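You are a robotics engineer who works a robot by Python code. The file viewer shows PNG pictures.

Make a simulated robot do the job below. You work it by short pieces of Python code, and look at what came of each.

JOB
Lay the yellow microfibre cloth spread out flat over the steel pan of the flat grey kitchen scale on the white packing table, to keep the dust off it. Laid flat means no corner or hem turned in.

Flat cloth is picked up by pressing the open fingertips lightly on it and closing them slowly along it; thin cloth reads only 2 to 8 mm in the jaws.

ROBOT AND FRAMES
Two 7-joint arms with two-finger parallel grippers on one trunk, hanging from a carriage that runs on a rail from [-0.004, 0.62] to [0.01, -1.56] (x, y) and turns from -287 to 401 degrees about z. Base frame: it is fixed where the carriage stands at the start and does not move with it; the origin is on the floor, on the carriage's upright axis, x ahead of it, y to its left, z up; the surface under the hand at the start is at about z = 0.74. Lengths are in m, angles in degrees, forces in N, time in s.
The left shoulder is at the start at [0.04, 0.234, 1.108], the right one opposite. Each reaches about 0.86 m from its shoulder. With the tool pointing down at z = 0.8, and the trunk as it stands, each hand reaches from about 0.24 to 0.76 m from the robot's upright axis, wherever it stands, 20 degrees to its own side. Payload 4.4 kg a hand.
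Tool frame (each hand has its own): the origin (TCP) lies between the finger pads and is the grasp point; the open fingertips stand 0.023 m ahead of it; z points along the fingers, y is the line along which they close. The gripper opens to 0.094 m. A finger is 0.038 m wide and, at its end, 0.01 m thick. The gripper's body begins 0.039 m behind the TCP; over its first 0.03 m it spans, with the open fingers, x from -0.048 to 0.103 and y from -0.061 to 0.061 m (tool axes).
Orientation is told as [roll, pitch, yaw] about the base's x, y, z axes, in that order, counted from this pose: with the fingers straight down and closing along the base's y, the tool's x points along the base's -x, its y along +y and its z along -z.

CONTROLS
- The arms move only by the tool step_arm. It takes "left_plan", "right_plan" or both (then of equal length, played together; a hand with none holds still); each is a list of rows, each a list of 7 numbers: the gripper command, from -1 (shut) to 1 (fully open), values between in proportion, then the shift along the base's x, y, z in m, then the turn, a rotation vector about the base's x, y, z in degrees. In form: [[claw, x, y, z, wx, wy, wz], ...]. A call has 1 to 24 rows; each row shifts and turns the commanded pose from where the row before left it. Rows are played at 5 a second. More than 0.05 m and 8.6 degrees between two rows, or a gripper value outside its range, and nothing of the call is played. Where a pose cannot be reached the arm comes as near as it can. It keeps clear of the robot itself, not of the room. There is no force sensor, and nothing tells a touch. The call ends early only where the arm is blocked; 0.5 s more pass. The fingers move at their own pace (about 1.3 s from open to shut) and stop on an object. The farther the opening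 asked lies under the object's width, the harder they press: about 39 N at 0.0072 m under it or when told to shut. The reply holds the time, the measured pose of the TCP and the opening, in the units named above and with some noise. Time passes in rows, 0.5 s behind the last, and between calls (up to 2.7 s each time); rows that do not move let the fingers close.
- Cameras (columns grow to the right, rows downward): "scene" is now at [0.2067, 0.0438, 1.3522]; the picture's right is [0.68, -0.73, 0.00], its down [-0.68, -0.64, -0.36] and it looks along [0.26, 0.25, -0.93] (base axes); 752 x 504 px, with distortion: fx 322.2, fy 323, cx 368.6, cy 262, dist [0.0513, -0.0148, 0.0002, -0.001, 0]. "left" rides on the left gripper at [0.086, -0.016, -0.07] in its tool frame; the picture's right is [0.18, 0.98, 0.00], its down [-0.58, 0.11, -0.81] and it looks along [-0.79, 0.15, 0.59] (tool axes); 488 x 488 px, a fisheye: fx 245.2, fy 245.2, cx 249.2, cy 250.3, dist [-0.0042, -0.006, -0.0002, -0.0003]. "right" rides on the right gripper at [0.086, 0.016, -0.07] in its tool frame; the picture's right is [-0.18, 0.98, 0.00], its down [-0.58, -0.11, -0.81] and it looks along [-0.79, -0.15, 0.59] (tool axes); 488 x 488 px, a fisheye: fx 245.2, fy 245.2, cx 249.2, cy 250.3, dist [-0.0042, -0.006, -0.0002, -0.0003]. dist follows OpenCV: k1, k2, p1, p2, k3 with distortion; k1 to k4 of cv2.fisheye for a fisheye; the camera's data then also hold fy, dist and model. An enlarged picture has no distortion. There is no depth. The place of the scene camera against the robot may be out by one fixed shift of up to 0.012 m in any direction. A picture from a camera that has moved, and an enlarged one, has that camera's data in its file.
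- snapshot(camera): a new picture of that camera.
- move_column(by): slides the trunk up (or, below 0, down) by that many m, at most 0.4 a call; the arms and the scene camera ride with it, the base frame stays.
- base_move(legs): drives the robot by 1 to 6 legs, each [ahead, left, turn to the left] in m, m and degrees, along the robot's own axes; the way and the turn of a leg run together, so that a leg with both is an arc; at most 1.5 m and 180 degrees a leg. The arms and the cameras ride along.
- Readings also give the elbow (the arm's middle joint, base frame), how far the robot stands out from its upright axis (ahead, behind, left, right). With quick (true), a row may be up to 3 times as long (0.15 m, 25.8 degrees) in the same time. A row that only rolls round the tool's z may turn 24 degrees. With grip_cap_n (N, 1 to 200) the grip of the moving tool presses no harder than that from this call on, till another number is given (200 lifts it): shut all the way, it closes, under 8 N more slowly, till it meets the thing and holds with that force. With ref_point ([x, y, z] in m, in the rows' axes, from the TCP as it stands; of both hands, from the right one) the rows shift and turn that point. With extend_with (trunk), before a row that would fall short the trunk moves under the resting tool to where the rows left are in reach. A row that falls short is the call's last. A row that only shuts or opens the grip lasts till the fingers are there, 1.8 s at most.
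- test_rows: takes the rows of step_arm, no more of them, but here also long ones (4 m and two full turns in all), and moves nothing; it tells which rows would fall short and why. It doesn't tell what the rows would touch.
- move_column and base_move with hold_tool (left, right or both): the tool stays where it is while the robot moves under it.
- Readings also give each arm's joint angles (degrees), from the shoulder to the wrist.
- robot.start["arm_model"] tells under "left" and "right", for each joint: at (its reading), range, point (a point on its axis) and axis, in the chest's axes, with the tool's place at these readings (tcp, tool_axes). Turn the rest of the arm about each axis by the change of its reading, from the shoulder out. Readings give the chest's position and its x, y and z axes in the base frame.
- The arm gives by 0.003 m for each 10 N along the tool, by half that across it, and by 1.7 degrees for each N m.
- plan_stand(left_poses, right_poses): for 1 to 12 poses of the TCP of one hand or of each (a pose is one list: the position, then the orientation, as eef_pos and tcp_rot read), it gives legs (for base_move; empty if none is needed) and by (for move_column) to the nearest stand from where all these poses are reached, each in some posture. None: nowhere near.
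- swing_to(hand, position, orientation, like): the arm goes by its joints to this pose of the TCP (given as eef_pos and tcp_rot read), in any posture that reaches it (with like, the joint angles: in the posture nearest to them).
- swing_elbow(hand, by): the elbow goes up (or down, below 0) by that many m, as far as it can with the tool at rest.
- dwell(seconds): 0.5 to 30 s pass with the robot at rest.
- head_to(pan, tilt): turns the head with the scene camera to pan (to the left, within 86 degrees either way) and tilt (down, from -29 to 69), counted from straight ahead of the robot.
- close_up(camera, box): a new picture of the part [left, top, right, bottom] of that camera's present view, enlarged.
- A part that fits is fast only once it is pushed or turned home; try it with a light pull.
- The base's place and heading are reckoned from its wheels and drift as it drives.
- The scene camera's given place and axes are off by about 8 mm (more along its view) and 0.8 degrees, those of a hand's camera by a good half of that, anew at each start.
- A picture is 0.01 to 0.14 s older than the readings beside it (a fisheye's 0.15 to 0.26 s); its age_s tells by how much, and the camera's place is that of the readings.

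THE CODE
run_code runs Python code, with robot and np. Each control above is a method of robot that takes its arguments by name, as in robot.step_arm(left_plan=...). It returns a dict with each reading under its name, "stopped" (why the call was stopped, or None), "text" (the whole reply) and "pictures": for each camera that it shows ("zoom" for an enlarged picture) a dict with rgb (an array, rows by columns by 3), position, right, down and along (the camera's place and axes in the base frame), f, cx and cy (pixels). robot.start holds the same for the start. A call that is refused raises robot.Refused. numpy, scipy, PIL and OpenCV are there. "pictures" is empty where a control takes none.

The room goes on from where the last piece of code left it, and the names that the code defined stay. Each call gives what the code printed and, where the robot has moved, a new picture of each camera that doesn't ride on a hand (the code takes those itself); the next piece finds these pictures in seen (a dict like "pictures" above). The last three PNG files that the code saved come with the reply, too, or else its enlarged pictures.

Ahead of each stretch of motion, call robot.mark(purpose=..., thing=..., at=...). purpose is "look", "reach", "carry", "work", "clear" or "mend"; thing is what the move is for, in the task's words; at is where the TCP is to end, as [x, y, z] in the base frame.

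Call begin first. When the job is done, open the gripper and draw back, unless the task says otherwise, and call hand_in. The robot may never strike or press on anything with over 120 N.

Request:
begin()

```text
The code runs in /workdir/runs/start0.
t: 0.0
left_eef_pos: [0.451, 0.4045, 0.9997]
left_tcp_rot: [0.0, 0.0, 0.0]
left_finger_gap: 0.0937
left_joint angles: [54.9, 64.4, -35.8, 111.2, 83.5, -115.2, 38.4]
left_elbow: [0.2027, 0.5647, 1.0266]
right_eef_pos: [0.5308, -0.0466, 1.0193]
right_tcp_rot: [0.0, 0.1, 0.0]
right_finger_gap: 0.0938
right_joint angles: [78.1, 16.6, -61.4, 92.3, 78.5, -115.2, 70.3]
right_elbow: [0.4029, -0.3136, 1.0466]
trunk travel left (down, up): [-0.325, 0.445]
robot x, y, heading: [-0.0016, -0.0006, 0.2]
stands out: [0.58, 0.094, 0.646, 0.392]
chest position: [0.0001, -0.0004, 1.1088]
chest axes: [[1.0, 0.0, 0.0], [0.0, 1.0, 0.0], [0.0, 0.0, 1.0]]
head pan, tilt: [43.2, 68.8]
at 0 s; pictures: scene
```

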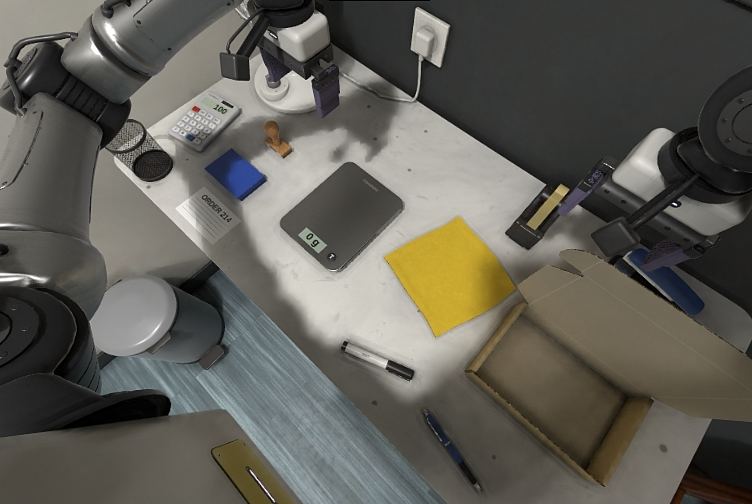

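```python
import numpy as np, cv2
from PIL import Image
print(robot.start.keys())
p=robot.start['pictures']['scene']
for k,v in p.items():
    if k!='rgb': print(k,v)
print(robot.start['arm_model'])
r=robot.close_up(camera='scene',box=[260,140,540,350])
z=r['pictures']['zoom']
for k,v in z.items():
    if k!='rgb': print(k,v)
print(z['rgb'].shape)
Image.fromarray(z['rgb']).save('z0.png')
L0=robot.snapshot(camera='left')['pictures']['left']
R0=robot.snapshot(camera='right')['pictures']['right']
Image.fromarray(L0['rgb']).save('l0.png');Image.fromarray(R0['rgb']).save('r0.png')
for k,v in L0.items():
    if k!='rgb': print(k,v)
```

```text
dict_keys(['stopped', 'text', 't', 'left_eef_pos', 'left_tcp_rot', 'left_finger_gap', 'left_joint angles', 'left_elbow', 'right_eef_pos', 'right_tcp_rot', 'right_finger_gap', 'right_joint angles', 'right_elbow', 'trunk travel left (down, up)', 'robot x, y, heading', 'stands out', 'chest position', 'chest axes', 'head pan, tilt', 'pictures', 'arm_model'])
position [0.2067 0.0438 1.3522]
right [ 0.6841 -0.7294  0.    ]
down [-0.6799 -0.6376 -0.3624]
along [ 0.2643  0.2479 -0.932 ]
f 322.2
cx 368.6
cy 262.0
fy 323.0
dist [ 0.0513 -0.0148  0.0002 -0.001   0.    ]
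model radial
age_s 0.025
{'left': {'at': [54.89, 64.38, -35.84, 111.18, 83.53, -115.17, 38.38], 'range': [[-66.0, 170.0], [-23.0, 147.0], [-147.0, 147.0], [2.0, 144.0], [-164.0, 164.0], [-115.0, 115.0], [-172.0, 172.0]], 'point': [[0.04, 0.1614, 0.0], [0.04, 0.2344, 0.0], [0.0797, 0.3357, -0.0279], [0.2006, 0.5641, -0.0819], [0.2949, 0.529, -0.0408], [0.452, 0.4047, 0.0533], [0.452, 0.4047, -0.0017]], 'axis': [[0.0, -1.0, 0.0], [0.5752, 0.0, 0.818], [-0.3538, -0.9017, 0.2487], [0.2612, -0.3506, -0.8994], [-0.7096, 0.5618, -0.4252], [-0.6208, -0.784, 0.0001], [0.0002, 0.0, 1.0]], 'slides': [False, False, False, False, False, False, False], 'tcp': [0.452, 0.4047, -0.1087], 'tool_axes': [[-1.0, -0.0001, 0.0002], [-0.0001, 1.0, 0.0], [-0.0002, 0.0, -1.0]]}, 'right': {'at': [78.14, 16.62, -61.36, 92.34, 78.53, -115.17, 70.26], 'range': [[-66.0, 170.0], [-23.0, 147.0], [-147.0, 147.0], [2.0, 144.0], [-164.0, 164.0], [-115.0, 115.0], [-172.0, 172.0]], 'point': [[0.04, -0.1614, 0.0], [0.04, -0.2343, 0.0], [0.1454, -0.2665, -0.0221], [0.402, -0.3152, -0.0607], [0.4635, -0.2343, -0.022], [0.5311, -0.0457, 0.0721], [0.5312, -0.0457, 0.0171]], 'axis': [[0.0, -1.0, 0.0], [-0.2055, 0.0, -0.9787], [0.9378, -0.286, -0.1969], [0.0462, -0.4593, 0.8871], [0.3055, 0.852, 0.4252], [0.9413, -0.3376, 0.0002], [0.0002, -0.0002, -1.0]], 'slides': [False, False, False, False, False, False, False], 'tcp': [0.5312, -0.0457, -0.0899], 'tool_axes': [[-1.0, -0.0001, -0.0002], [-0.0001, 1.0, -0.0002], [0.0002, -0.0002, -1.0]]}}
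position [0.2067 0.0438 1.3522]
right [ 0.6841 -0.7294  0.    ]
down [-0.6799 -0.6376 -0.3624]
along [ 0.2643  0.2479 -0.932 ]
f 778.9
cx 301.5
cy 292.0
age_s 0.025
(503, 752, 3)
position [0.3652 0.3883 1.0706]
right [-1.846e-01  9.828e-01  9.000e-04]
down [0.5815 0.1085 0.8062]
along [ 0.7923  0.1493 -0.5915]
f 245.2
cx 249.2
cy 250.3
fy 245.2
dist [-0.0042 -0.006  -0.0002 -0.0003]
model fisheye
age_s 0.164
at 0 s; pictures: z0.png, l0.png, r0.png
```

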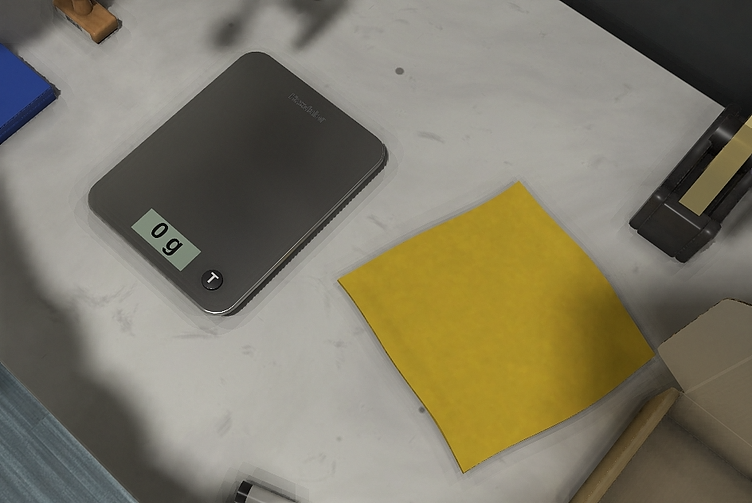

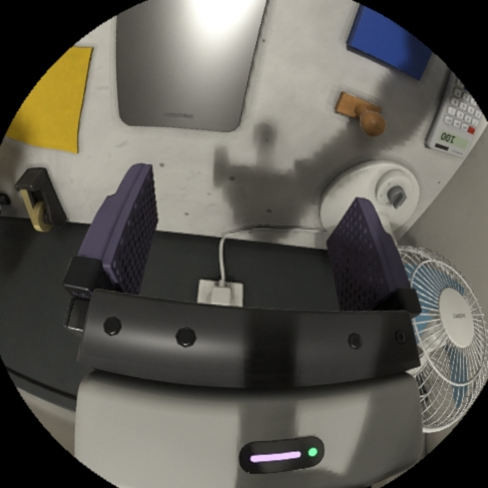

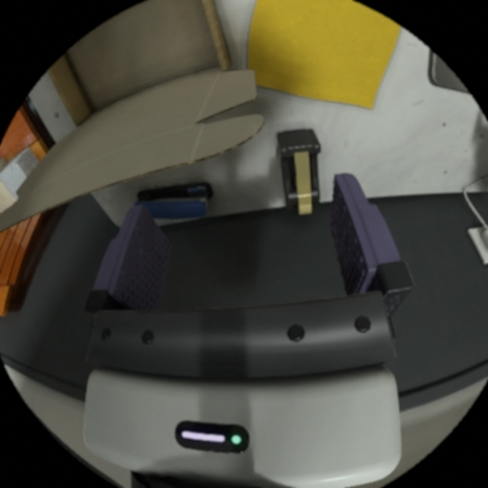

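```python
def A(x): return np.array(x,float)
def proj(p,P):
    P=np.atleast_2d(A(P)); d=P-A(p['position'])
    x=d@A(p['right']);y=d@A(p['down']);z=d@A(p['along'])
    f=p['f'];fy=p.get('fy',f);m=p.get('model')
    if m=='fisheye':
        r=np.hypot(x,y);th=np.arctan2(r,z);k=p['dist']
        td=th*(1+k[0]*th**2+k[1]*th**4+k[2]*th**6+k[3]*th**8)
        s=td/np.maximum(r,1e-9);u=x*s;v=y*s
    else:
        u=x/z;v=y/z
        if m=='radial':
            k1,k2,p1,p2,k3=p['dist'];r2=u*u+v*v;c=1+k1*r2+k2*r2**2+k3*r2**3
            u,v=u*c+2*p1*u*v+p2*(r2+2*u*u),v*c+p1*(r2+2*v*v)+2*p2*u*v
    return np.stack([p['cx']+f*u,p['cy']+fy*v],-1)
def ray(p,uv):
    f=p['f'];fy=p.get('fy',f);m=p.get('model')
    K=A([[f,0,p['cx']],[0,fy,p['cy']],[0,0,1]])
    u=(uv[0]-p['cx'])/f;v=(uv[1]-p['cy'])/fy
    if m=='fisheye':
        td=np.hypot(u,v);th=td;k=p['dist']
        for _ in range(20): th=td/(1+k[0]*th**2+k[1]*th**4+k[2]*th**6+k[3]*th**8)
        d=A([u/td*np.sin(th),v/td*np.sin(th),np.cos(th)])
    else:
        if m=='radial':
            u,v=cv2.undistortPoints(A([[uv]]),K,A(p['dist']))[0,0]
        d=A([u,v,1])
    d=d[0]*A(p['right'])+d[1]*A(p['down'])+d[2]*A(p['along'])
    return d/np.linalg.norm(d)
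def onz(p,uv,z):
    d=ray(p,uv);o=A(p['position']);return o+d*(z-o[2])/d[2]
def tri(obs):
    M=np.zeros((3,3));b=np.zeros(3)
    for p,uv in obs:
        d=ray(p,uv);N=np.eye(3)-np.outer(d,d);M+=N;b+=N@A(p['position'])
    X=np.linalg.solve(M,b)
    return X,[np.round(proj(p,X)[0]-A(uv),1) for p,uv in obs]
def top(p,z,x0=0.25,x1=0.75,y0=-0.15,y1=0.5,s=1500,grid=True):
    W=int((y1-y0)*s);H=int((x1-x0)*s)
    yy,xx=np.meshgrid(y1-np.arange(W)/s,x1-np.arange(H)/s)
    P=np.stack([xx.ravel(),yy.ravel(),np.full(xx.size,z)],-1)
    uv=proj(p,P).reshape(H,W,2).astype(np.float32)
    im=cv2.remap(np.ascontiguousarray(p['rgb']),uv[...,0],uv[...,1],cv2.INTER_CUBIC)
    if grid:
        ov=im.copy()
        for x in np.arange(np.ceil(x0/.05)*.05,x1,.05):
            r=int(round((x1-x)*s));cv2.line(ov,(0,r),(W,r),(0,255,255),1);cv2.putText(im,'%.2f'%x,(2,r-2),0,.4,(255,0,0),1);cv2.putText(ov,'%.2f'%x,(2,r-2),0,.4,(255,0,0),1)
        for y in np.arange(np.ceil(y0/.05)*.05,y1,.05):
            c=int(round((y1-y)*s));cv2.line(ov,(c,0),(c,H),(0,255,255),1);cv2.putText(im,'%.2f'%y,(c+2,12),0,.4,(255,0,0),1);cv2.putText(ov,'%.2f'%y,(c+2,12),0,.4,(255,0,0),1)
        im=cv2.addWeighted(im,.7,ov,.3,0)
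    return im
def save(im,n): Image.fromarray(im).save(n)
S0=robot.start['pictures']['scene'];Z0=z
save(top(S0,0.74,x0=.15,x1=.85,y0=-.35,y1=.7,s=1000),'t0.png')
save(top(L0,0.74,x0=.15,x1=.85,y0=-.35,y1=.7,s=1000),'t1.png')
save(top(R0,0.74,x0=.15,x1=.85,y0=-.35,y1=.7,s=1000),'t2.png')
```

```text
at 0 s; pictures: t0.png, t1.png, t2.png
```

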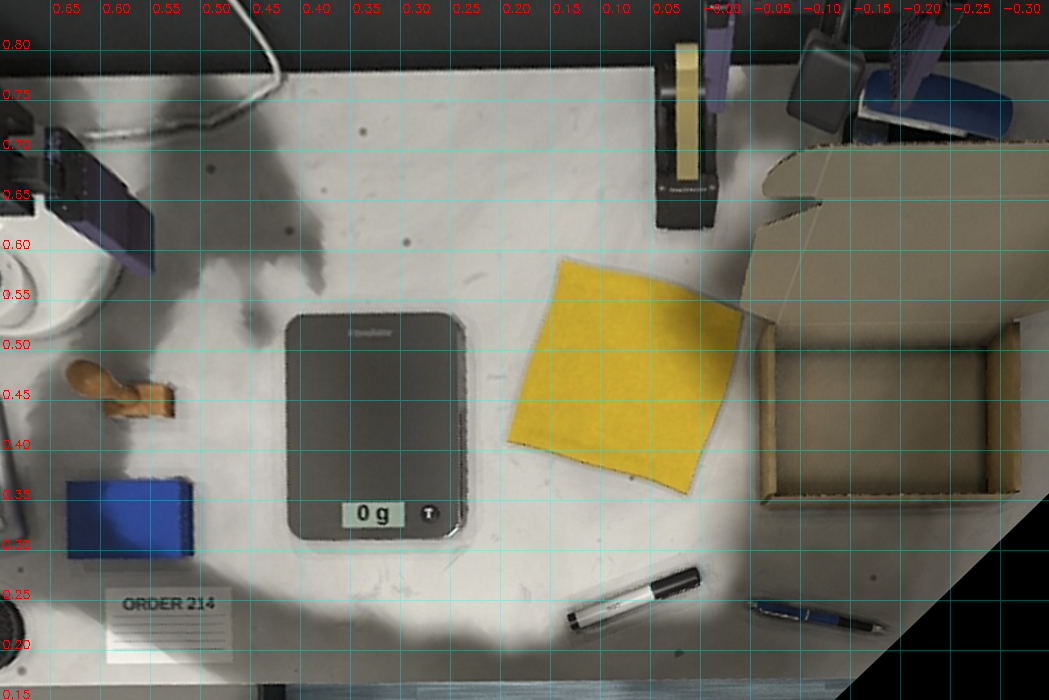

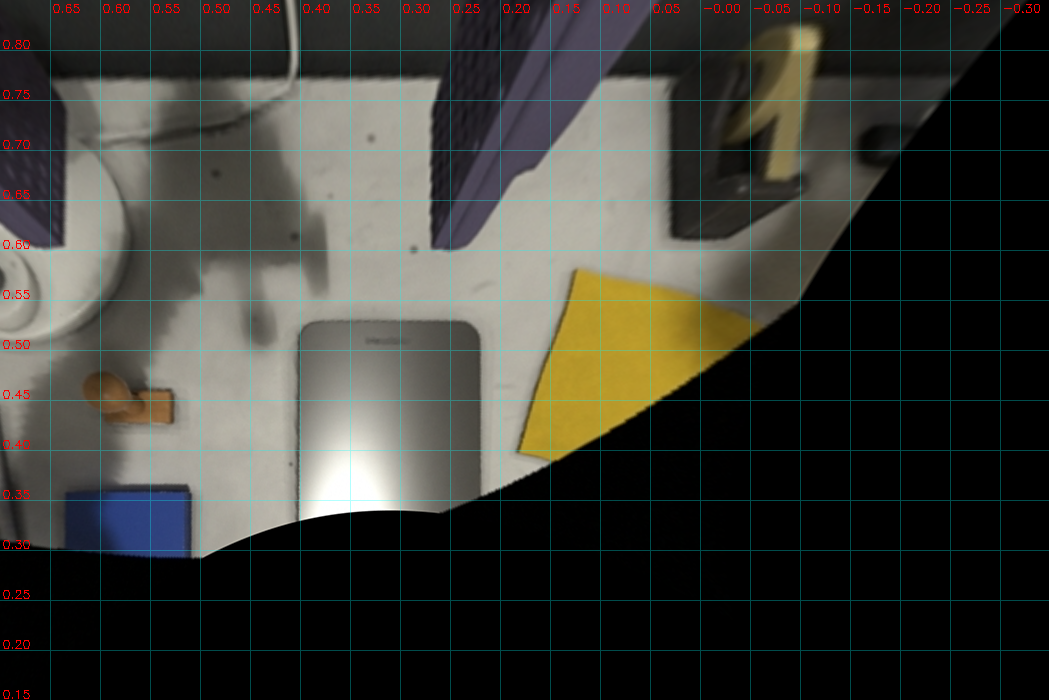

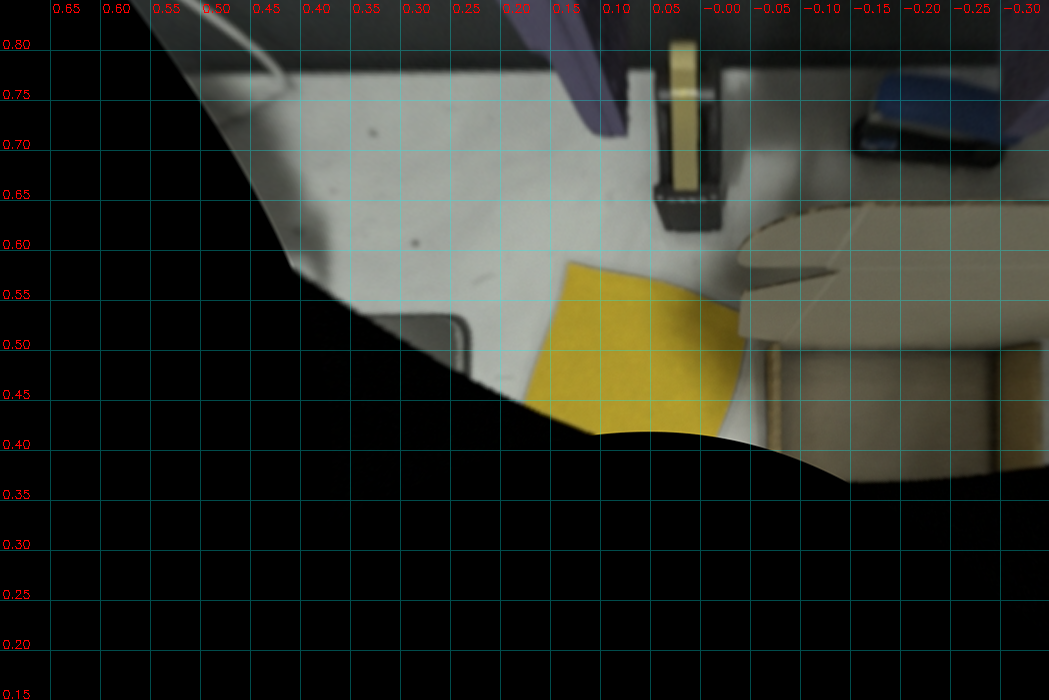

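```python
Z1=robot.close_up(camera='scene',box=[270,150,420,285])['pictures']['zoom']
Z2=robot.close_up(camera='scene',box=[375,205,535,345])['pictures']['zoom']
Z3=robot.close_up(camera='left',box=[80,0,300,160])['pictures']['zoom']
save(Z1['rgb'],'a.png');save(Z2['rgb'],'b.png');save(Z3['rgb'],'c.png')
print(Z1['rgb'].shape,Z2['rgb'].shape,Z3['rgb'].shape)
```

```text
(503, 752, 3) (503, 752, 3) (488, 488, 3)
at 0 s; pictures: a.png, b.png, c.png
```

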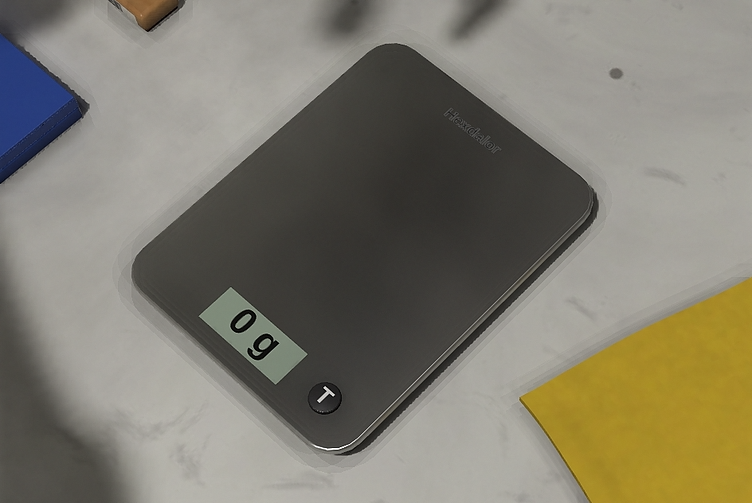

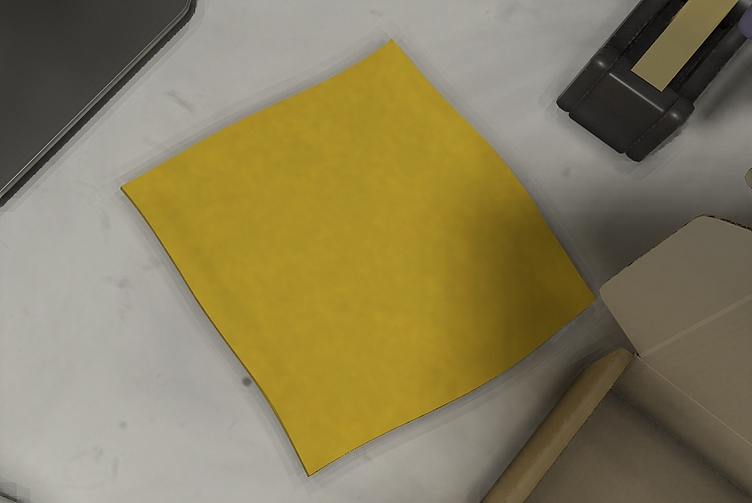

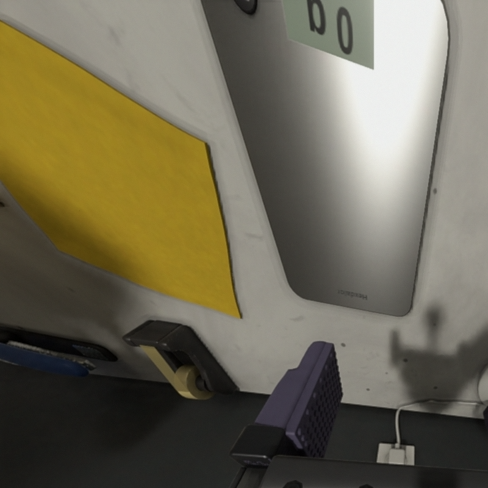

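```python
Z4=robot.close_up(camera='left',box=[110,60,330,250])['pictures']['zoom']
Z5=robot.close_up(camera='right',box=[290,0,488,190])['pictures']['zoom']
Z6=robot.close_up(camera='scene',box=[320,90,500,260])['pictures']['zoom']
save(Z4['rgb'],'a.png');save(Z5['rgb'],'b.png');save(Z6['rgb'],'c.png')
for q in (Z3,Z4,Z5,Z6): print({k:v for k,v in q.items() if k!='rgb'})
```

```text
{'position': array([0.3652, 0.3883, 1.0706]), 'right': array([-1.846e-01,  9.828e-01,  9.000e-04]), 'down': array([0.5815, 0.1085, 0.8062]), 'along': array([ 0.7923,  0.1493, -0.5915]), 'f': 195.6, 'cx': 419.1, 'cy': 419.1, 'age_s': 0.164}
{'position': array([0.3652, 0.3883, 1.0706]), 'right': array([-1.846e-01,  9.828e-01,  9.000e-04]), 'down': array([0.5815, 0.1085, 0.8062]), 'along': array([ 0.7923,  0.1493, -0.5915]), 'f': 373.5, 'cx': 322.2, 'cy': 464.4, 'age_s': 0.164}
{'position': array([ 0.4451, -0.0302,  1.088 ]), 'right': array([ 1.838e-01,  9.829e-01, -6.000e-04]), 'down': array([ 0.5813, -0.1082,  0.8065]), 'along': array([ 0.7926, -0.1487, -0.5912]), 'f': 247.4, 'cx': -42.7, 'cy': 530.3, 'age_s': 0.193}
{'position': array([0.2067, 0.0438, 1.3522]), 'right': array([ 0.6841, -0.7294,  0.    ]), 'down': array([-0.6799, -0.6376, -0.3624]), 'along': array([ 0.2643,  0.2479, -0.932 ]), 'f': 969.5, 'cx': 252.5, 'cy': 509.4, 'age_s': 0.025}
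at 0 s; pictures: a.png, b.png, c.png
```

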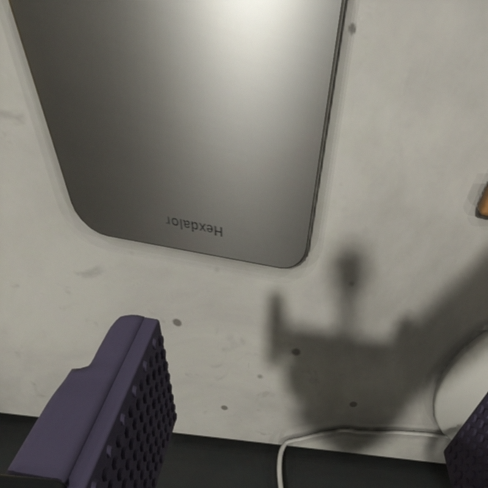

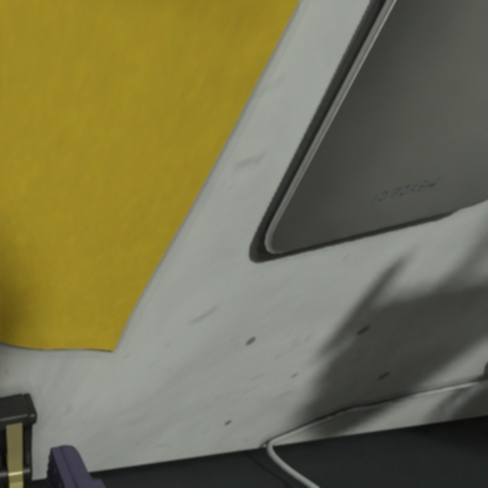

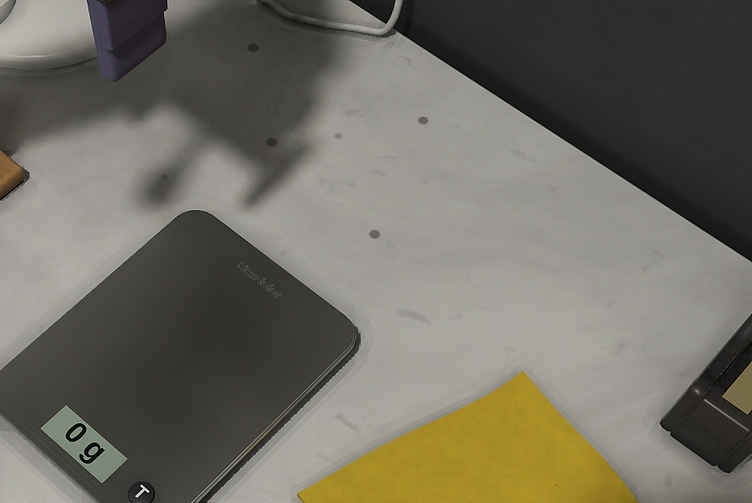

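```python
F={'s1':[(Z4,(177,322.5)),(Z5,(250.5,341)),(Z6,(374.5,234))],
's2':[(Z4,(296,352)),(Z5,(364,329.5)),(Z6,(271.5,142))],
's3':[(Z4,(224.5,407.5)),(Z5,(227.5,422.5)),(Z6,(423,120.5))],
's4':[(Z4,(353,404)),(Z5,(384,376.5)),(Z6,(253,47.5))],
'logo':[(Z4,(194.5,226)),(Z5,(407,190)),(Z6,(259.5,280))],
'cFL':[(Z3,(239,318)),(Z5,(113,351)),(Z6,(523,372))]}
for k,o in F.items():
    X,e=tri(o);X2,e2=tri(o[:2]);print(k,X.round(4),e,'LR',X2.round(4),e2)
    print('   ',[onz(p,uv,0.74).round(4) for p,uv in o])
for n,uv in dict(NL=(121,186),FL=(392,39),FR=(595,298),NR=(309,475)).items(): print(n,onz(Z2,uv,0.742).round(4))
print(onz(Z3,(205,143),.742))
for n,uv,uv2 in [('d1',(276,383),(289,38)),('d2',(199,316),(374,69))]:
    print(tri([(Z1,uv),(Z3,uv2)]))
```

```text
s1 [0.6063 0.2887 0.7394] [array([2. , 3.8]), array([ 3.3, -2.4]), array([2.5, 4.9])] LR [0.6065 0.2867 0.7376] [array([0.3, 2.5]), array([ 0.1, -2.4])]
    [array([0.6019, 0.2874, 0.74  ]), array([0.6079, 0.2861, 0.74  ]), array([0.6081, 0.2928, 0.74  ])]
s2 [0.6197 0.4088 0.7369] [array([1., 2.]), array([ 2.1, -1.2]), array([1.4, 3. ])] LR [0.6196 0.4077 0.7359] [array([0. , 1.3]), array([ 0.2, -1.3])]
    [array([0.615 , 0.4072, 0.74  ]), array([0.619 , 0.4038, 0.74  ]), array([0.6191, 0.4099, 0.74  ])]
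s3 [0.7182 0.3323 0.7382] [array([1.5, 2. ]), array([ 2.2, -1.1]), array([3.1, 4.1])] LR [0.7187 0.3303 0.7368] [array([0.1, 1.3]), array([-0.1, -1.1])]
    [array([0.7131, 0.3308, 0.74  ]), array([0.7181, 0.3284, 0.74  ]), array([0.7183, 0.3359, 0.74  ])]
s4 [0.684  0.4887 0.7362] [array([0.9, 1.5]), array([ 1.4, -1.5]), array([1.9, 1.5])] LR [0.6842 0.4876 0.7358] [array([-0. ,  1.3]), array([-0. , -1.3])]
    [array([0.678 , 0.4858, 0.74  ]), array([0.6832, 0.4833, 0.74  ]), array([0.6812, 0.4883, 0.74  ])]
logo [0.5062 0.3171 0.7584] [array([1.8, 6.5]), array([ 5.6, -5.5]), array([0.7, 4.2])] LR [0.5058 0.316  0.7567] [array([0.7, 4.7]), array([ 2.2, -5.9])]
    [array([0.5099, 0.3118, 0.74  ]), array([0.512 , 0.3352, 0.74  ]), array([0.5179, 0.3285, 0.74  ])]
cFL [0.5817 0.1307 0.7496] [array([2.4, 3.7]), array([ 3.9, -4.2]), array([4. , 6.7])] LR [0.582  0.1273 0.747 ] [array([1. , 2.7]), array([-0.2, -4. ])]
    [array([0.582 , 0.1224, 0.74  ]), array([0.5892, 0.132 , 0.74  ]), array([0.5901, 0.1375, 0.74  ])]
NL [0.4091 0.1918 0.742 ]
FL [0.5895 0.1376 0.742 ]
FR [ 0.5371 -0.041   0.742 ]
NR [0.3562 0.0129 0.742 ]
[0.39815358 0.18329385 0.742     ]
(array([0.32750138, 0.28660415, 0.75594462]), [array([11.2, -4.9]), array([  0.8, -16.3])])
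(array([0.32692778, 0.34824177, 0.75073496]), [array([11.2, -3.8]), array([  3.4, -13.8])])
at 0 s; pictures: none, as the robot has not moved
```

```python
Z7=robot.close_up(camera='scene',box=[480,150,752,420])['pictures']['zoom']
Z8=robot.close_up(camera='right',box=[130,40,350,240])['pictures']['zoom']
Z9=robot.close_up(camera='scene',box=[80,0,380,200])['pictures']['zoom']
save(Z7['rgb'],'a.png');save(Z8['rgb'],'b.png');save(Z9['rgb'],'c.png')
print(onz(S0,(215,265),0),onz(S0,(180,290),0))
```

```text
[0.11396023 0.89048249 0.        ] [-0.05618561  0.90497886  0.        ]
at 0 s; pictures: a.png, b.png, c.png
```

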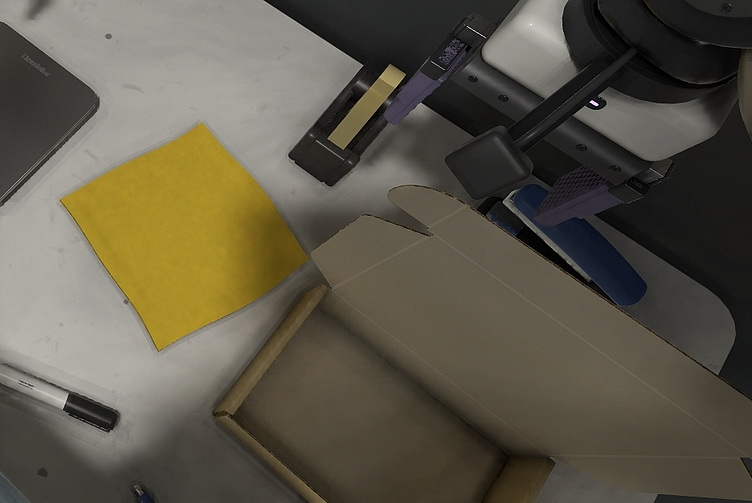

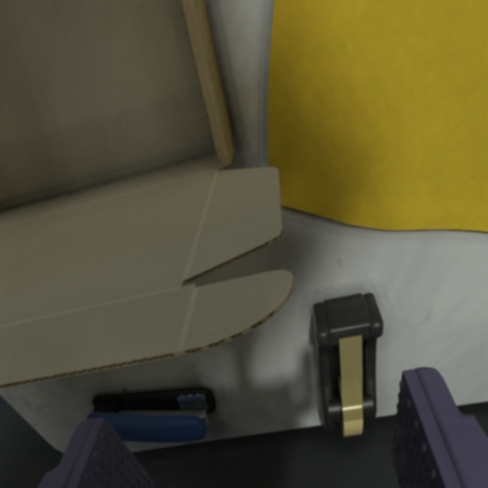

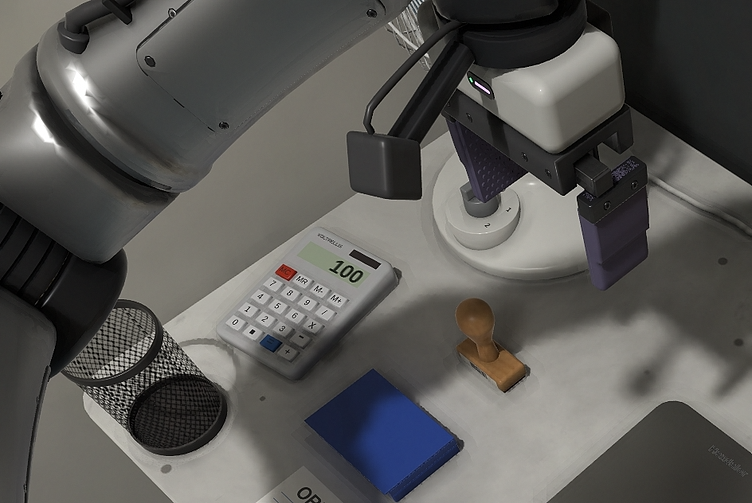

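```python
G={'flap_top':[(Z7,(364,214)),(Z8,(282,232))],
'flap_low':[(Z7,(311,254)),(Z8,(278,168))],
'notch':[(Z7,(431,235)),(Z8,(182,285))],
'lidtop':[(Z7,(470,207)),(Z8,(179,353))],
'ear':[(Z7,(389,191)),(Z8,(292,277))],
'hinge':[(Z7,(326,288)),(Z8,(228,166))],
'tape':[(Z7,(337,145)),(Z8,(351,338))]}
for k,o in G.items():
    X,e=tri(o);print(k,X.round(3),e)
Za=robot.close_up(camera='left',box=[60,140,200,300])['pictures']['zoom']
Zb=robot.close_up(camera='scene',box=[290,50,360,125])['pictures']['zoom']
Zc=robot.close_up(camera='left',box=[300,140,488,440])['pictures']['zoom']
save(Za['rgb'],'a.png');save(Zb['rgb'],'b.png');save(Zc['rgb'],'c.png')
```

```text
flap_top [ 0.503 -0.032  0.912] [array([2.7, 4. ]), array([8.2, 2. ])]
flap_low [ 0.502 -0.033  0.815] [array([1.8, 2.5]), array([4.5, 0.9])]
notch [ 0.498 -0.069  0.951] [array([6.3, 2.4]), array([ 9.7, -5. ])]
lidtop [ 0.491 -0.061  1.005] [array([5.2, 0.3]), array([ 6.8, -7.4])]
ear [ 0.507 -0.03   0.946] [array([2.3, 4.4]), array([8.8, 3.2])]
hinge [ 0.5   -0.066  0.784] [array([1.5, 1.5]), array([ 2.9, -0.1])]
tape [0.639 0.011 0.781] [array([-0.2,  1.1]), array([0.7, 1.1])]
at 0 s; pictures: a.png, b.png, c.png
```

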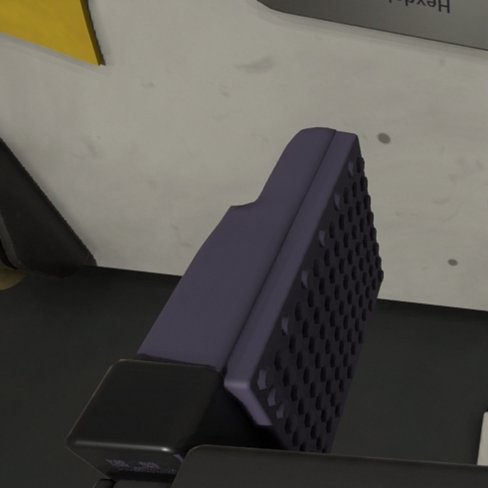

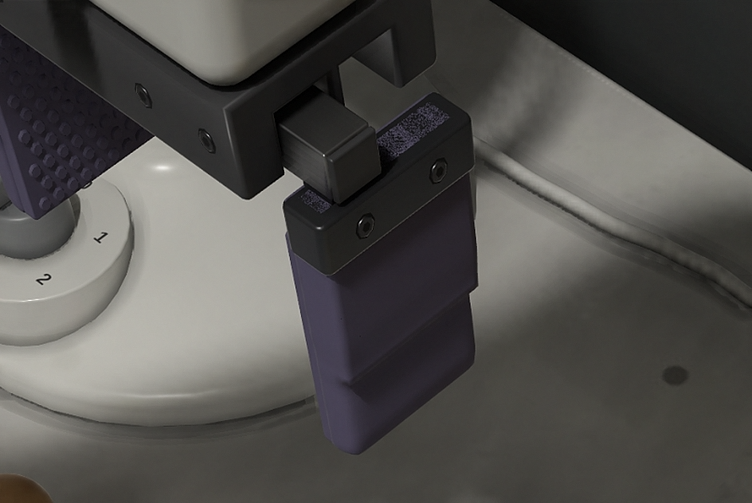

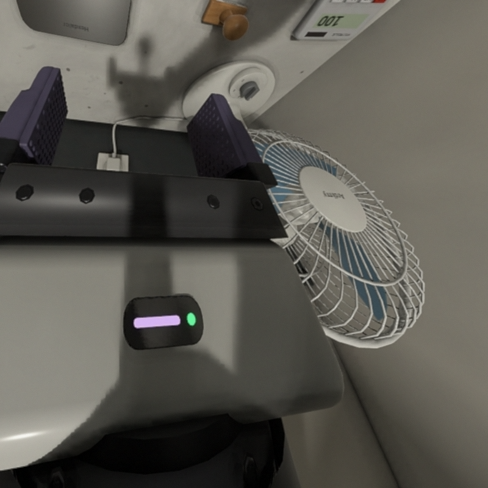

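```python
from scipy.spatial.transform import Rotation as Rot
R0m=A([[-1,0,0],[0,1,0],[0,0,-1]])
def Rtool(rpy): return Rot.from_euler('xyz',rpy,degrees=True).as_matrix()@R0m
def rpy_of(R): return Rot.from_matrix(R@R0m.T).as_euler('xyz',degrees=True)
def ori(yaw,tilt=0):
    # tilt>0: hand's body leans to its camera side
    return Rtool([0,0,yaw])@Rot.from_euler('y',-tilt,degrees=True).as_matrix()
def pose(p,R): return list(map(float,p))+list(map(float,rpy_of(R)))
near0=A([.414,.148,.762]);far0=A([.556,.104,.762]);near1=A([.362,.373,.782]);far1=A([.508,.373,.782])
for tilt in (0,10):
  N=[pose(near0,ori(-17,tilt)),pose(near1,ori(0,tilt))];Fp=[pose(far0,ori(163,tilt)),pose(far1,ori(180,tilt))]
  print(tilt,'L near',robot.plan_stand(left_poses=N,right_poses=Fp)['text'])
  print(tilt,'L far',robot.plan_stand(left_poses=Fp,right_poses=N)['text'])
print(ori(0,10))
```

```text
0 L near legs: [[-0.002, 0.3064, 0.0]]
by: -0.1
0 L far legs: [[-0.0015, 0.2299, 0.0], [0.0, 0.0, -15.0]]
by: 0.0
10 L near legs: [[-0.001, 0.1564, 0.0], [0.0, 0.0, 30.0]]
by: -0.1
10 L far legs: [[-0.0015, 0.2299, 0.0], [0.0, 0.0, -15.0]]
by: -0.1
[[-0.98480775  0.          0.17364818]
 [ 0.          1.          0.        ]
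 [-0.17364818  0.         -0.98480775]]
at 0 s; pictures: scene
```

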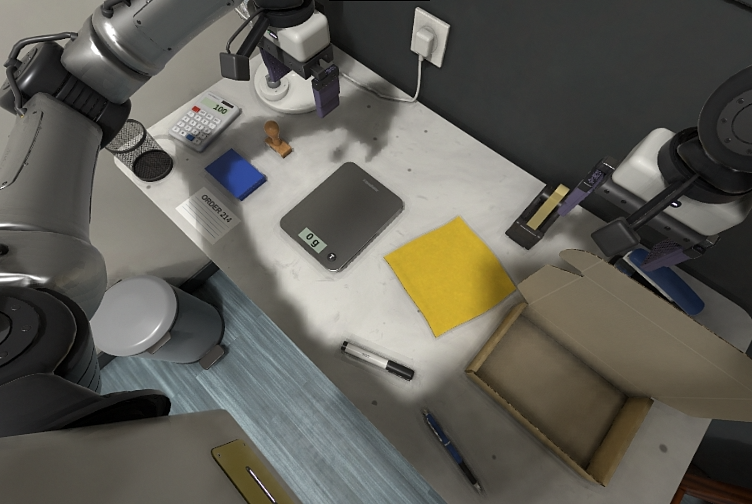

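```python
from scipy.optimize import least_squares
AM=robot.start['arm_model']
def fk(h,q,chest=(0,0,1.1088),head=0):
    m=AM[h];R=np.eye(3);t=np.zeros(3);pts=[];axs=[]
    for i in range(7):
        a=A(m['axis'][i]);a/=np.linalg.norm(a);p=A(m['point'][i])
        pts.append(R@p+t);axs.append(R@a)
        Ri=Rot.from_rotvec(a*np.radians(q[i]-m['at'][i])).as_matrix()
        t=R@(p-Ri@p)+t;R=R@Ri
    Rc=Rot.from_euler('z',head,degrees=True).as_matrix();c=A(chest)
    return Rc@(R@A(m['tcp'])+t)+c, Rc@R@A(m['tool_axes']).T,[Rc@p+c for p in pts],[Rc@a for a in axs]
def ik(h,P,R,q0,chest,head=0,ez=None):
    lo,hi=A(AM[h]['range']).T
    def f(q):
        p,r,pts,_=fk(h,q,chest,head)
        e=list((p-P)*100)+list(Rot.from_matrix(r@R.T).as_rotvec()*20)
        e+=[(pts[3][2]-ez)*3] if ez is not None else list((q-q0)*1e-4)
        return e
    s=least_squares(f,np.clip(q0,lo+.5,hi-.5),bounds=(lo,hi))
    p,r,pts,ax=fk(h,s.x,chest,head)
    return s.x,np.linalg.norm(p-P),pts,ax
def segd(a,b,c,d):
    t=np.linspace(0,1,40)[:,None];X=a+(b-a)*t;Y=c+(d-c)*t
    return np.linalg.norm(X[:,None]-Y[None],axis=-1).min()
lid=np.array([[.5,y,zz] for y in np.arange(-.32,-.029,.01) for zz in np.arange(.8,1.006,.01) if not(zz>.97 and y>-.055)])
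def lidd(a,b):
    t=np.linspace(0,1,40)[:,None];X=a+(b-a)*t
    return np.linalg.norm(X[:,None]-lid[None],axis=-1).min()
qL=A(AM['left']['at']);qR=A(AM['right']['at'])
np.set_printoptions(suppress=True,precision=3,linewidth=160)
for name,chest,head in [('Lnear',(0,.3,1.109),0),('Lnear',(0,.2,1.109),10),('Lfar',(0,.15,1.109),0),('Lfar',(0,.23,1.109),-15),('Lfar',(0,.1,1.109),0)]:
  for ez in (.95,1.08):
    print(name,chest,head,ez)
    for (n,f,y) in((near0,far0,-17),(near1,far1,0)):
        if name=='Lnear':
            a=ik('left',n,ori(y,5),qL,chest,head,ez);q=qR.copy();q[6]=-90;b=ik('right',f,ori(y+180,5),q,chest,head,ez)
        else:
            q=qL.copy();q[6]=-130;a=ik('left',f,ori(y+180,5),q,chest,head,ez);b=ik('right',n,ori(y,5),qR,chest,head,ez)
        print('  L',a[0].round(),round(a[1],3),a[2][3],' R',b[0].round(),round(b[1],3),b[2][3],'arm-arm',round(segd(a[2][3],a[2][5],b[2][3],b[2][5]),3),'lid',round(lidd(b[2][3],b[2][5]),3))
```

```text
Lnear (0, 0.3, 1.109) 0 0.95
  L [ 65.  -4. -92.  86.  60. -86.  74.] 0.0 [0.376 0.477 0.95 ]  R [  59.   34.  -72.   84.   69.  -90. -116.] 0.0 [ 0.327 -0.118  0.95 ] arm-arm 0.152 lid 0.051
  L [ 62.  31. -90. 124.  57. -92.  93.] 0.0 [0.338 0.7   0.95 ]  R [  64.    3.  -79.   75.   67.  -93. -111.] 0.0 [0.38  0.078 0.95 ] arm-arm 0.157 lid 0.161
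Lnear (0, 0.3, 1.109) 0 1.08
  L [  88.  -11. -119.   86.   84.  -60.   82.] 0.0 [0.402 0.439 1.08 ]  R [  87.   32. -117.   84.   96.  -63. -113.] 0.0 [ 0.372 -0.108  1.08 ] arm-arm 0.163 lid 0.053
  L [  88.   25. -119.  124.   65.  -68.  106.] 0.0 [0.39  0.667 1.08 ]  R [  88.   -0. -116.   75.  100.  -66. -108.] 0.0 [0.413 0.096 1.08 ] arm-arm 0.164 lid 0.195
Lnear (0, 0.2, 1.109) 10 0.95
  L [ 65.   1. -94.  93.  60. -86.  67.] 0.0 [0.337 0.472 0.95 ]  R [  59.   36.  -73.   91.   70.  -89. -102.] 0.0 [ 0.387 -0.17   0.95 ] arm-arm 0.169 lid 0.016
  L [ 60.  37. -86. 123.  57. -90.  75.] 0.0 [0.237 0.681 0.95 ]  R [  64.   -0.  -77.   68.   66.  -93. -105.] 0.0 [0.408 0.066 0.95 ] arm-arm 0.163 lid 0.133
Lnear (0, 0.2, 1.109) 10 1.08
  L [  88.   -6. -119.   93.   80.  -60.   76.] 0.0 [0.373 0.438 1.08 ]  R [  87.   34. -117.   91.   93.  -62.  -98.] 0.0 [ 0.432 -0.152  1.08 ] arm-arm 0.174 lid 0.023
  L [  88.   32. -118.  123.   66.  -67.   88.] 0.0 [0.296 0.666 1.08 ]  R [  88.   -3. -117.   68.  104.  -65. -103.] 0.0 [0.438 0.088 1.08 ] arm-arm 0.168 lid 0.179
Lfar (0, 0.15, 1.109) 0 0.95
  L [  64.    2.  -78.   63.   65.  -92. -138.] 0.0 [0.38  0.365 0.95 ]  R [ 64.  18. -92. 107.  59. -89. 107.] 0.0 [ 0.369 -0.172  0.95 ] arm-arm 0.108 lid 0.117
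  L [  56.   41.  -68.   97.   69.  -94. -129.] 0.0 [0.296 0.609 0.95 ]  R [ 63. -16. -92.  80.  59. -92.  96.] 0.0 [0.355 0.046 0.95 ] arm-arm 0.126 lid 0.164
Lfar (0, 0.15, 1.109) 0 1.08
  L [  88.   -3. -123.   63.  109.  -63. -136.] 0.0 [0.412 0.34  1.08 ]  R [  88.   12. -119.  107.   73.  -65.  118.] 0.0 [ 0.411 -0.135  1.08 ] arm-arm 0.13 lid 0.098
  L [  87.   41. -113.   97.   88.  -68. -123.] 0.0 [0.341 0.608 1.08 ]  R [  87.  -21. -116.   80.   86.  -66.  104.] 0.0 [0.378 0.077 1.08 ] arm-arm 0.145 lid 0.2
Lfar (0, 0.23, 1.109) -15 0.95
  L [  64.   11.  -77.   69.   67.  -91. -126.] 0.0 [0.436 0.397 0.95 ]  R [ 65.  14. -92. 103.  59. -88.  92.] 0.0 [ 0.286 -0.153  0.95 ] arm-arm 0.133 lid 0.157
  L [  48.   51.  -63.  109.   69.  -93. -114.] 0.0 [0.365 0.659 0.95 ]  R [ 63. -17. -95.  86.  59. -91.  89.] 0.0 [0.314 0.048 0.95 ] arm-arm 0.153 lid 0.201
Lfar (0, 0.23, 1.109) -15 1.08
  L [  88.    7. -121.   69.  105.  -63. -124.] 0.0 [0.466 0.367 1.08 ]  R [  88.    8. -119.  103.   75.  -63.  102.] 0.0 [ 0.333 -0.127  1.08 ] arm-arm 0.148 lid 0.146
  L [  86.   52. -113.  109.   84.  -68. -107.] 0.0 [0.414 0.65  1.08 ]  R [  87.  -23. -115.   86.   83.  -67.   97.] 0.0 [0.344 0.074 1.075] arm-arm 0.164 lid 0.219
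Lfar (0, 0.1, 1.109) 0 0.95
  L [  64.    9.  -78.   71.   67.  -91. -138.] 0.0 [0.379 0.364 0.95 ]  R [ 65.  11. -93. 101.  60. -89. 108.] 0.0 [ 0.378 -0.173  0.95 ] arm-arm 0.107 lid 0.112
  L [  53.   46.  -63.   97.   69.  -95. -135.] 0.0 [0.272 0.584 0.95 ]  R [ 62. -23. -90.  70.  57. -91.  92.] 0.003 [0.333 0.041 0.951] arm-arm 0.117 lid 0.182
Lfar (0, 0.1, 1.109) 0 1.08
  L [  88.    5. -121.   71.  103.  -64. -135.] 0.0 [0.415 0.341 1.08 ]  R [  88.    4. -119.  101.   77.  -64.  118.] 0.0 [ 0.415 -0.135  1.08 ] arm-arm 0.131 lid 0.096
  L [  86.   47. -112.   97.   88.  -69. -129.] 0.0 [0.316 0.587 1.08 ]  R [ 63. -23. -92.  70.  59. -89.  93.] 0.003 [0.337 0.041 0.958] arm-arm 0.139 lid 0.178
at 0 s; pictures: none, as the robot has not moved
```

```python
print('fan base',onz(S0,(283,85),.76),onz(L0,(370,205),.76))
print(tri([(S0,(275,79)),(L0,(396,195))]))
for uv in [(463,318),(440,245),(410,280),(440,425),(485,400),(485,280)]:
    d=ray(L0,uv);print(uv,[ (A(L0['position'])+d*s).round(2) for s in (.3,.35,.4)])
def rows_to(p0,R0_,p1,R1,n,g0,g1,rv=None):
    if rv is None: rv=np.degrees(Rot.from_matrix(R1@R0_.T).as_rotvec())
    return [[g0+(g1-g0)*(i+1)/n]+list((A(p1)-A(p0))/n)+list(A(rv)/n) for i in range(n)]
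def totrunk(p,R,by,hd):
    Rc=Rot.from_euler('z',-hd,degrees=True).as_matrix();return Rc@(A(p)-A([0,by,0])),Rc@R
def test(by,hd,tl,tr):
    pl=A(robot.start['left_eef_pos']);pr=A(robot.start['right_eef_pos']);Rl=Rtool([0,0,0]);Rr=Rl.copy()
    W=[(far0+[0,.08,.16],ori(-110,0),near0+[0,-.02,.2],ori(-17,0)),
       (far0+[0,0,.06],ori(-197,tl),near0+[0,0,.06],ori(-17,tr)),
       (far0,ori(-197,tl),near0,ori(-17,tr)),
       (far0*.6+far1*.4+[0,0,.1],ori(-185,tl),near0*.6+near1*.4+[0,0,.1],ori(-5,tr)),
       (far1,ori(-180,tl),near1,ori(0,tr))]
    L=[];Rr_=[]
    for a,Ra,b,Rb in W:
        a,Ra=totrunk(a,Ra,by,hd);b,Rb=totrunk(b,Rb,by,hd)
        L+=rows_to(pl,Rl,a,Ra,2,0,0);Rr_+=rows_to(pr,Rr,b,Rb,2,0,0);pl,Rl,pr,Rr=a,Ra,b,Rb
    return robot.test_rows(left_plan=L,right_plan=Rr_)['text']
for c in [(.23,-15,0,0),(.23,-15,5,5),(.2,-15,0,0),(.2,0,0,0),(.15,0,0,0),(.15,0,5,5)]:
    print(c,test(*c))
```

```text
fan base [0.57  0.672 0.76 ] [0.601 0.661 0.76 ]
(array([0.591, 0.743, 0.72 ]), [array([-0.3,  1.1]), array([-0. ,  1.3])])
(463, 318) [array([0.51, 0.65, 1.02]), array([0.53, 0.69, 1.01]), array([0.56, 0.73, 1.01])]
(440, 245) [array([0.49, 0.63, 0.94]), array([0.51, 0.67, 0.92]), array([0.53, 0.71, 0.9 ])]
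(410, 280) [array([0.54, 0.61, 0.96]), array([0.57, 0.64, 0.94]), array([0.59, 0.68, 0.92])]
(440, 425) [array([0.55, 0.62, 1.13]), array([0.58, 0.66, 1.14]), array([0.61, 0.7 , 1.15])]
(485, 400) [array([0.5 , 0.65, 1.12]), array([0.53, 0.69, 1.13]), array([0.55, 0.74, 1.13])]
(485, 280) [array([0.47, 0.66, 1.  ]), array([0.49, 0.7 , 0.98]), array([0.51, 0.75, 0.97])]
(0.23, -15, 0, 0) every row is in reach
(0.23, -15, 5, 5) every row is in reach
(0.2, -15, 0, 0) every row is in reach
(0.2, 0, 0, 0) every row is in reach
(0.15, 0, 0, 0) every row is in reach
(0.15, 0, 5, 5) every row is in reach
at 0 s; pictures: scene
```

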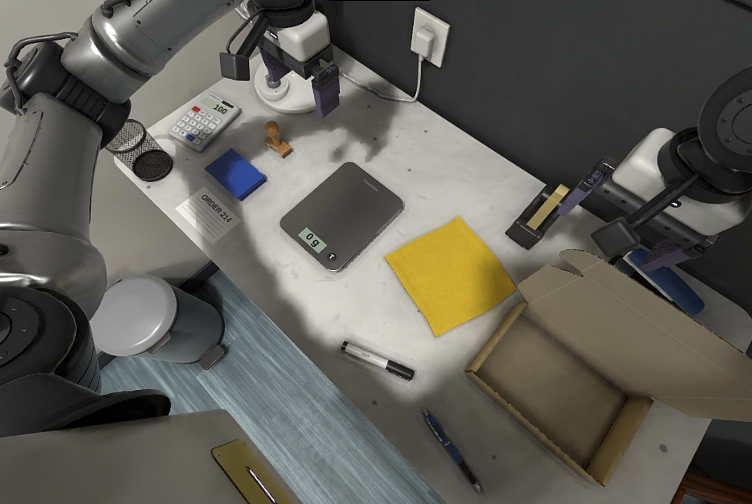

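```python
for c in [(0,0,0,0),(.1,0,0,0),(.12,0,0,0)]:
    print(c,test(*c))
sv=(far0.copy(),far1.copy())
e0=(far0-near0)/np.linalg.norm(far0-near0)
for sep in (.14,.13,.12,.10,.08):
    far0=near0+e0*sep;far1=near1+A([sep,0,0])
    for c in [(.16,0,0,0),(.2,-10,0,0)]:
        print(sep,c,test(*c))
far0,far1=sv
```

```text
(0, 0, 0, 0) right hand would fall short: row 9, 10 (row 9: joint 2 at its end (1 is at the shoulder); short by 0.045 m and 1.0 degrees; no clear posture reaches the last pose from here; with extend_with the robot looks for a place from which the rows are in reach)
(0.1, 0, 0, 0) right hand would fall short: row 10 (row 10: joint 2 at its end (1 is at the shoulder); short by 0.008 m and 0.0 degrees; no clear posture reaches the last pose from here; it does with the tool turned by [11.0, 11.0, 0.0] degrees about the base axes; with extend_with the robot looks for a place from which the rows are in reach)
(0.12, 0, 0, 0) every row is in reach
0.14 (0.16, 0, 0, 0) every row is in reach
0.14 (0.2, -10, 0, 0) every row is in reach
0.13 (0.16, 0, 0, 0) every row is in reach
0.13 (0.2, -10, 0, 0) every row is in reach
0.12 (0.16, 0, 0, 0) every row is in reach
0.12 (0.2, -10, 0, 0) every row is in reach
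0.1 (0.16, 0, 0, 0) every row is in reach
0.1 (0.2, -10, 0, 0) every row is in reach
0.08 (0.16, 0, 0, 0) left hand would fall short: row 3, 4 (row 3: the arm would meet the other arm; short by 0.043 m and 29.0 degrees; another posture of the arm reaches the last pose; with extend_with the robot looks for a place from which the rows are in reach)
right hand would fall short: row 4 (row 4: the arm would meet the other arm; short by 0.07 m and 0.0 degrees; another posture of the arm reaches the last pose; with extend_with the robot looks for a place from which the rows are in reach)
0.08 (0.2, -10, 0, 0) left hand would fall short: row 3, 4 (row 3: the arm would meet the other arm; short by 0.042 m and 28.0 degrees; another posture of the arm reaches the last pose; with extend_with the robot looks for a place from which the rows are in reach)
right hand would fall short: row 4 (row 4: the arm would meet the other arm; short by 0.047 m and 0.0 degrees; another posture of the arm reaches the last pose; with extend_with the robot looks for a place from which the rows are in reach)
at 0 s; pictures: scene
```

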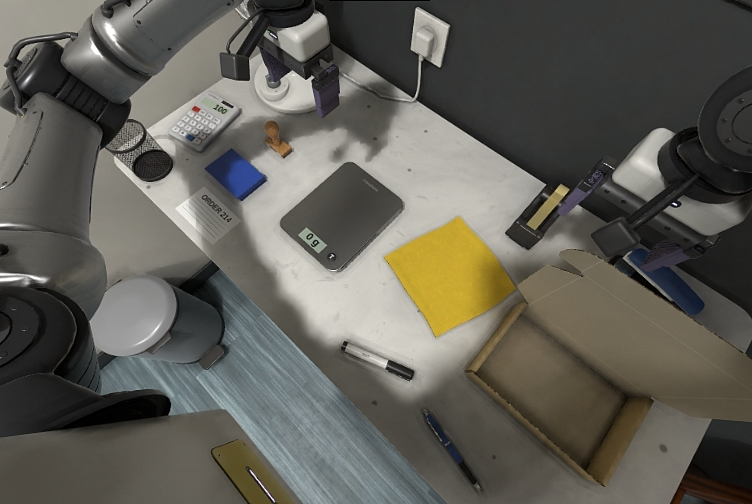

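```python
robot.mark(purpose='reach',thing='yellow microfibre cloth',at=[0.414,0.148,0.762])
r=robot.base_move(legs=[[0,0.17,0]],hold_tool='left')
print(r['text']);last=r
L1=robot.snapshot(camera='left')['pictures']['left'];R1=robot.snapshot(camera='right')['pictures']['right']
save(L1['rgb'],'a.png');save(R1['rgb'],'b.png')
```

```text
t: 3.9
left_eef_pos: [0.4515, 0.4041, 1.0002]
left_tcp_rot: [0.0, 0.0, 0.0]
left_finger_gap: 0.0937
left_joint angles: [68.3, 46.7, -52.5, 117.9, 86.2, -115.5, 65.5]
left_elbow: [0.3022, 0.6565, 1.0248]
right_eef_pos: [0.5295, 0.1246, 1.0176]
right_tcp_rot: [0.0, 0.1, 0.0]
right_finger_gap: 0.0938
right_joint angles: [78.2, 16.6, -61.3, 92.3, 78.6, -115.2, 70.3]
right_elbow: [0.4022, -0.1428, 1.0458]
trunk travel left (down, up): [-0.325, 0.445]
robot x, y, heading: [-0.0007, 0.1708, 0.1]
stands out: [0.581, 0.094, 0.57, 0.392]
chest position: [-0.001, 0.17, 1.1088]
chest axes: [[1.0, 0.0, 0.0001], [0.0, 1.0, 0.0], [-0.0001, 0.0, 1.0]]
head pan, tilt: [43.2, 68.8]
at 4 s; pictures: scene, a.png, b.png
```

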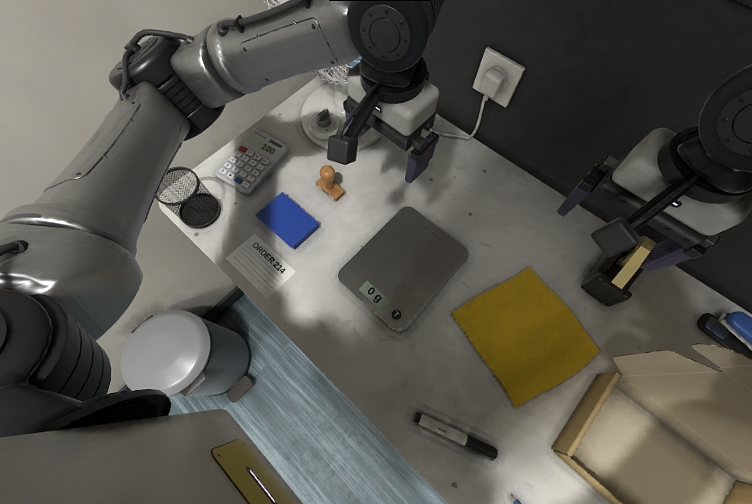

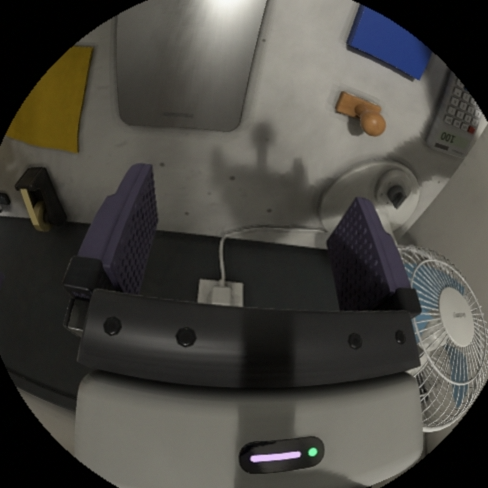

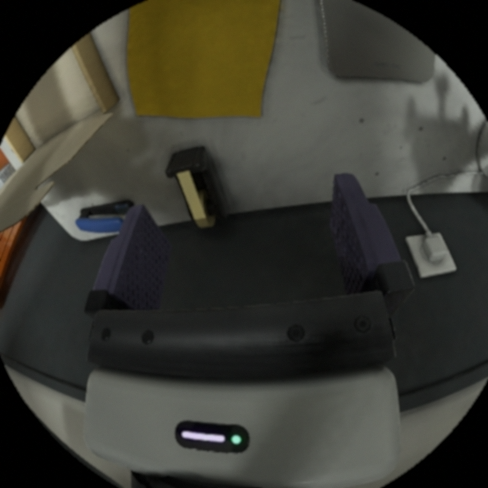

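```python
S1=seen['scene']
Y1=robot.close_up(camera='scene',box=[330,170,520,340])['pictures']['zoom']
Y2=robot.close_up(camera='scene',box=[440,255,610,415])['pictures']['zoom']
Y3=robot.close_up(camera='right',box=[240,0,440,190])['pictures']['zoom']
save(Y1['rgb'],'a.png');save(Y2['rgb'],'b.png');save(Y3['rgb'],'c.png')
```

```text
at 4 s; pictures: a.png, b.png, c.png
```

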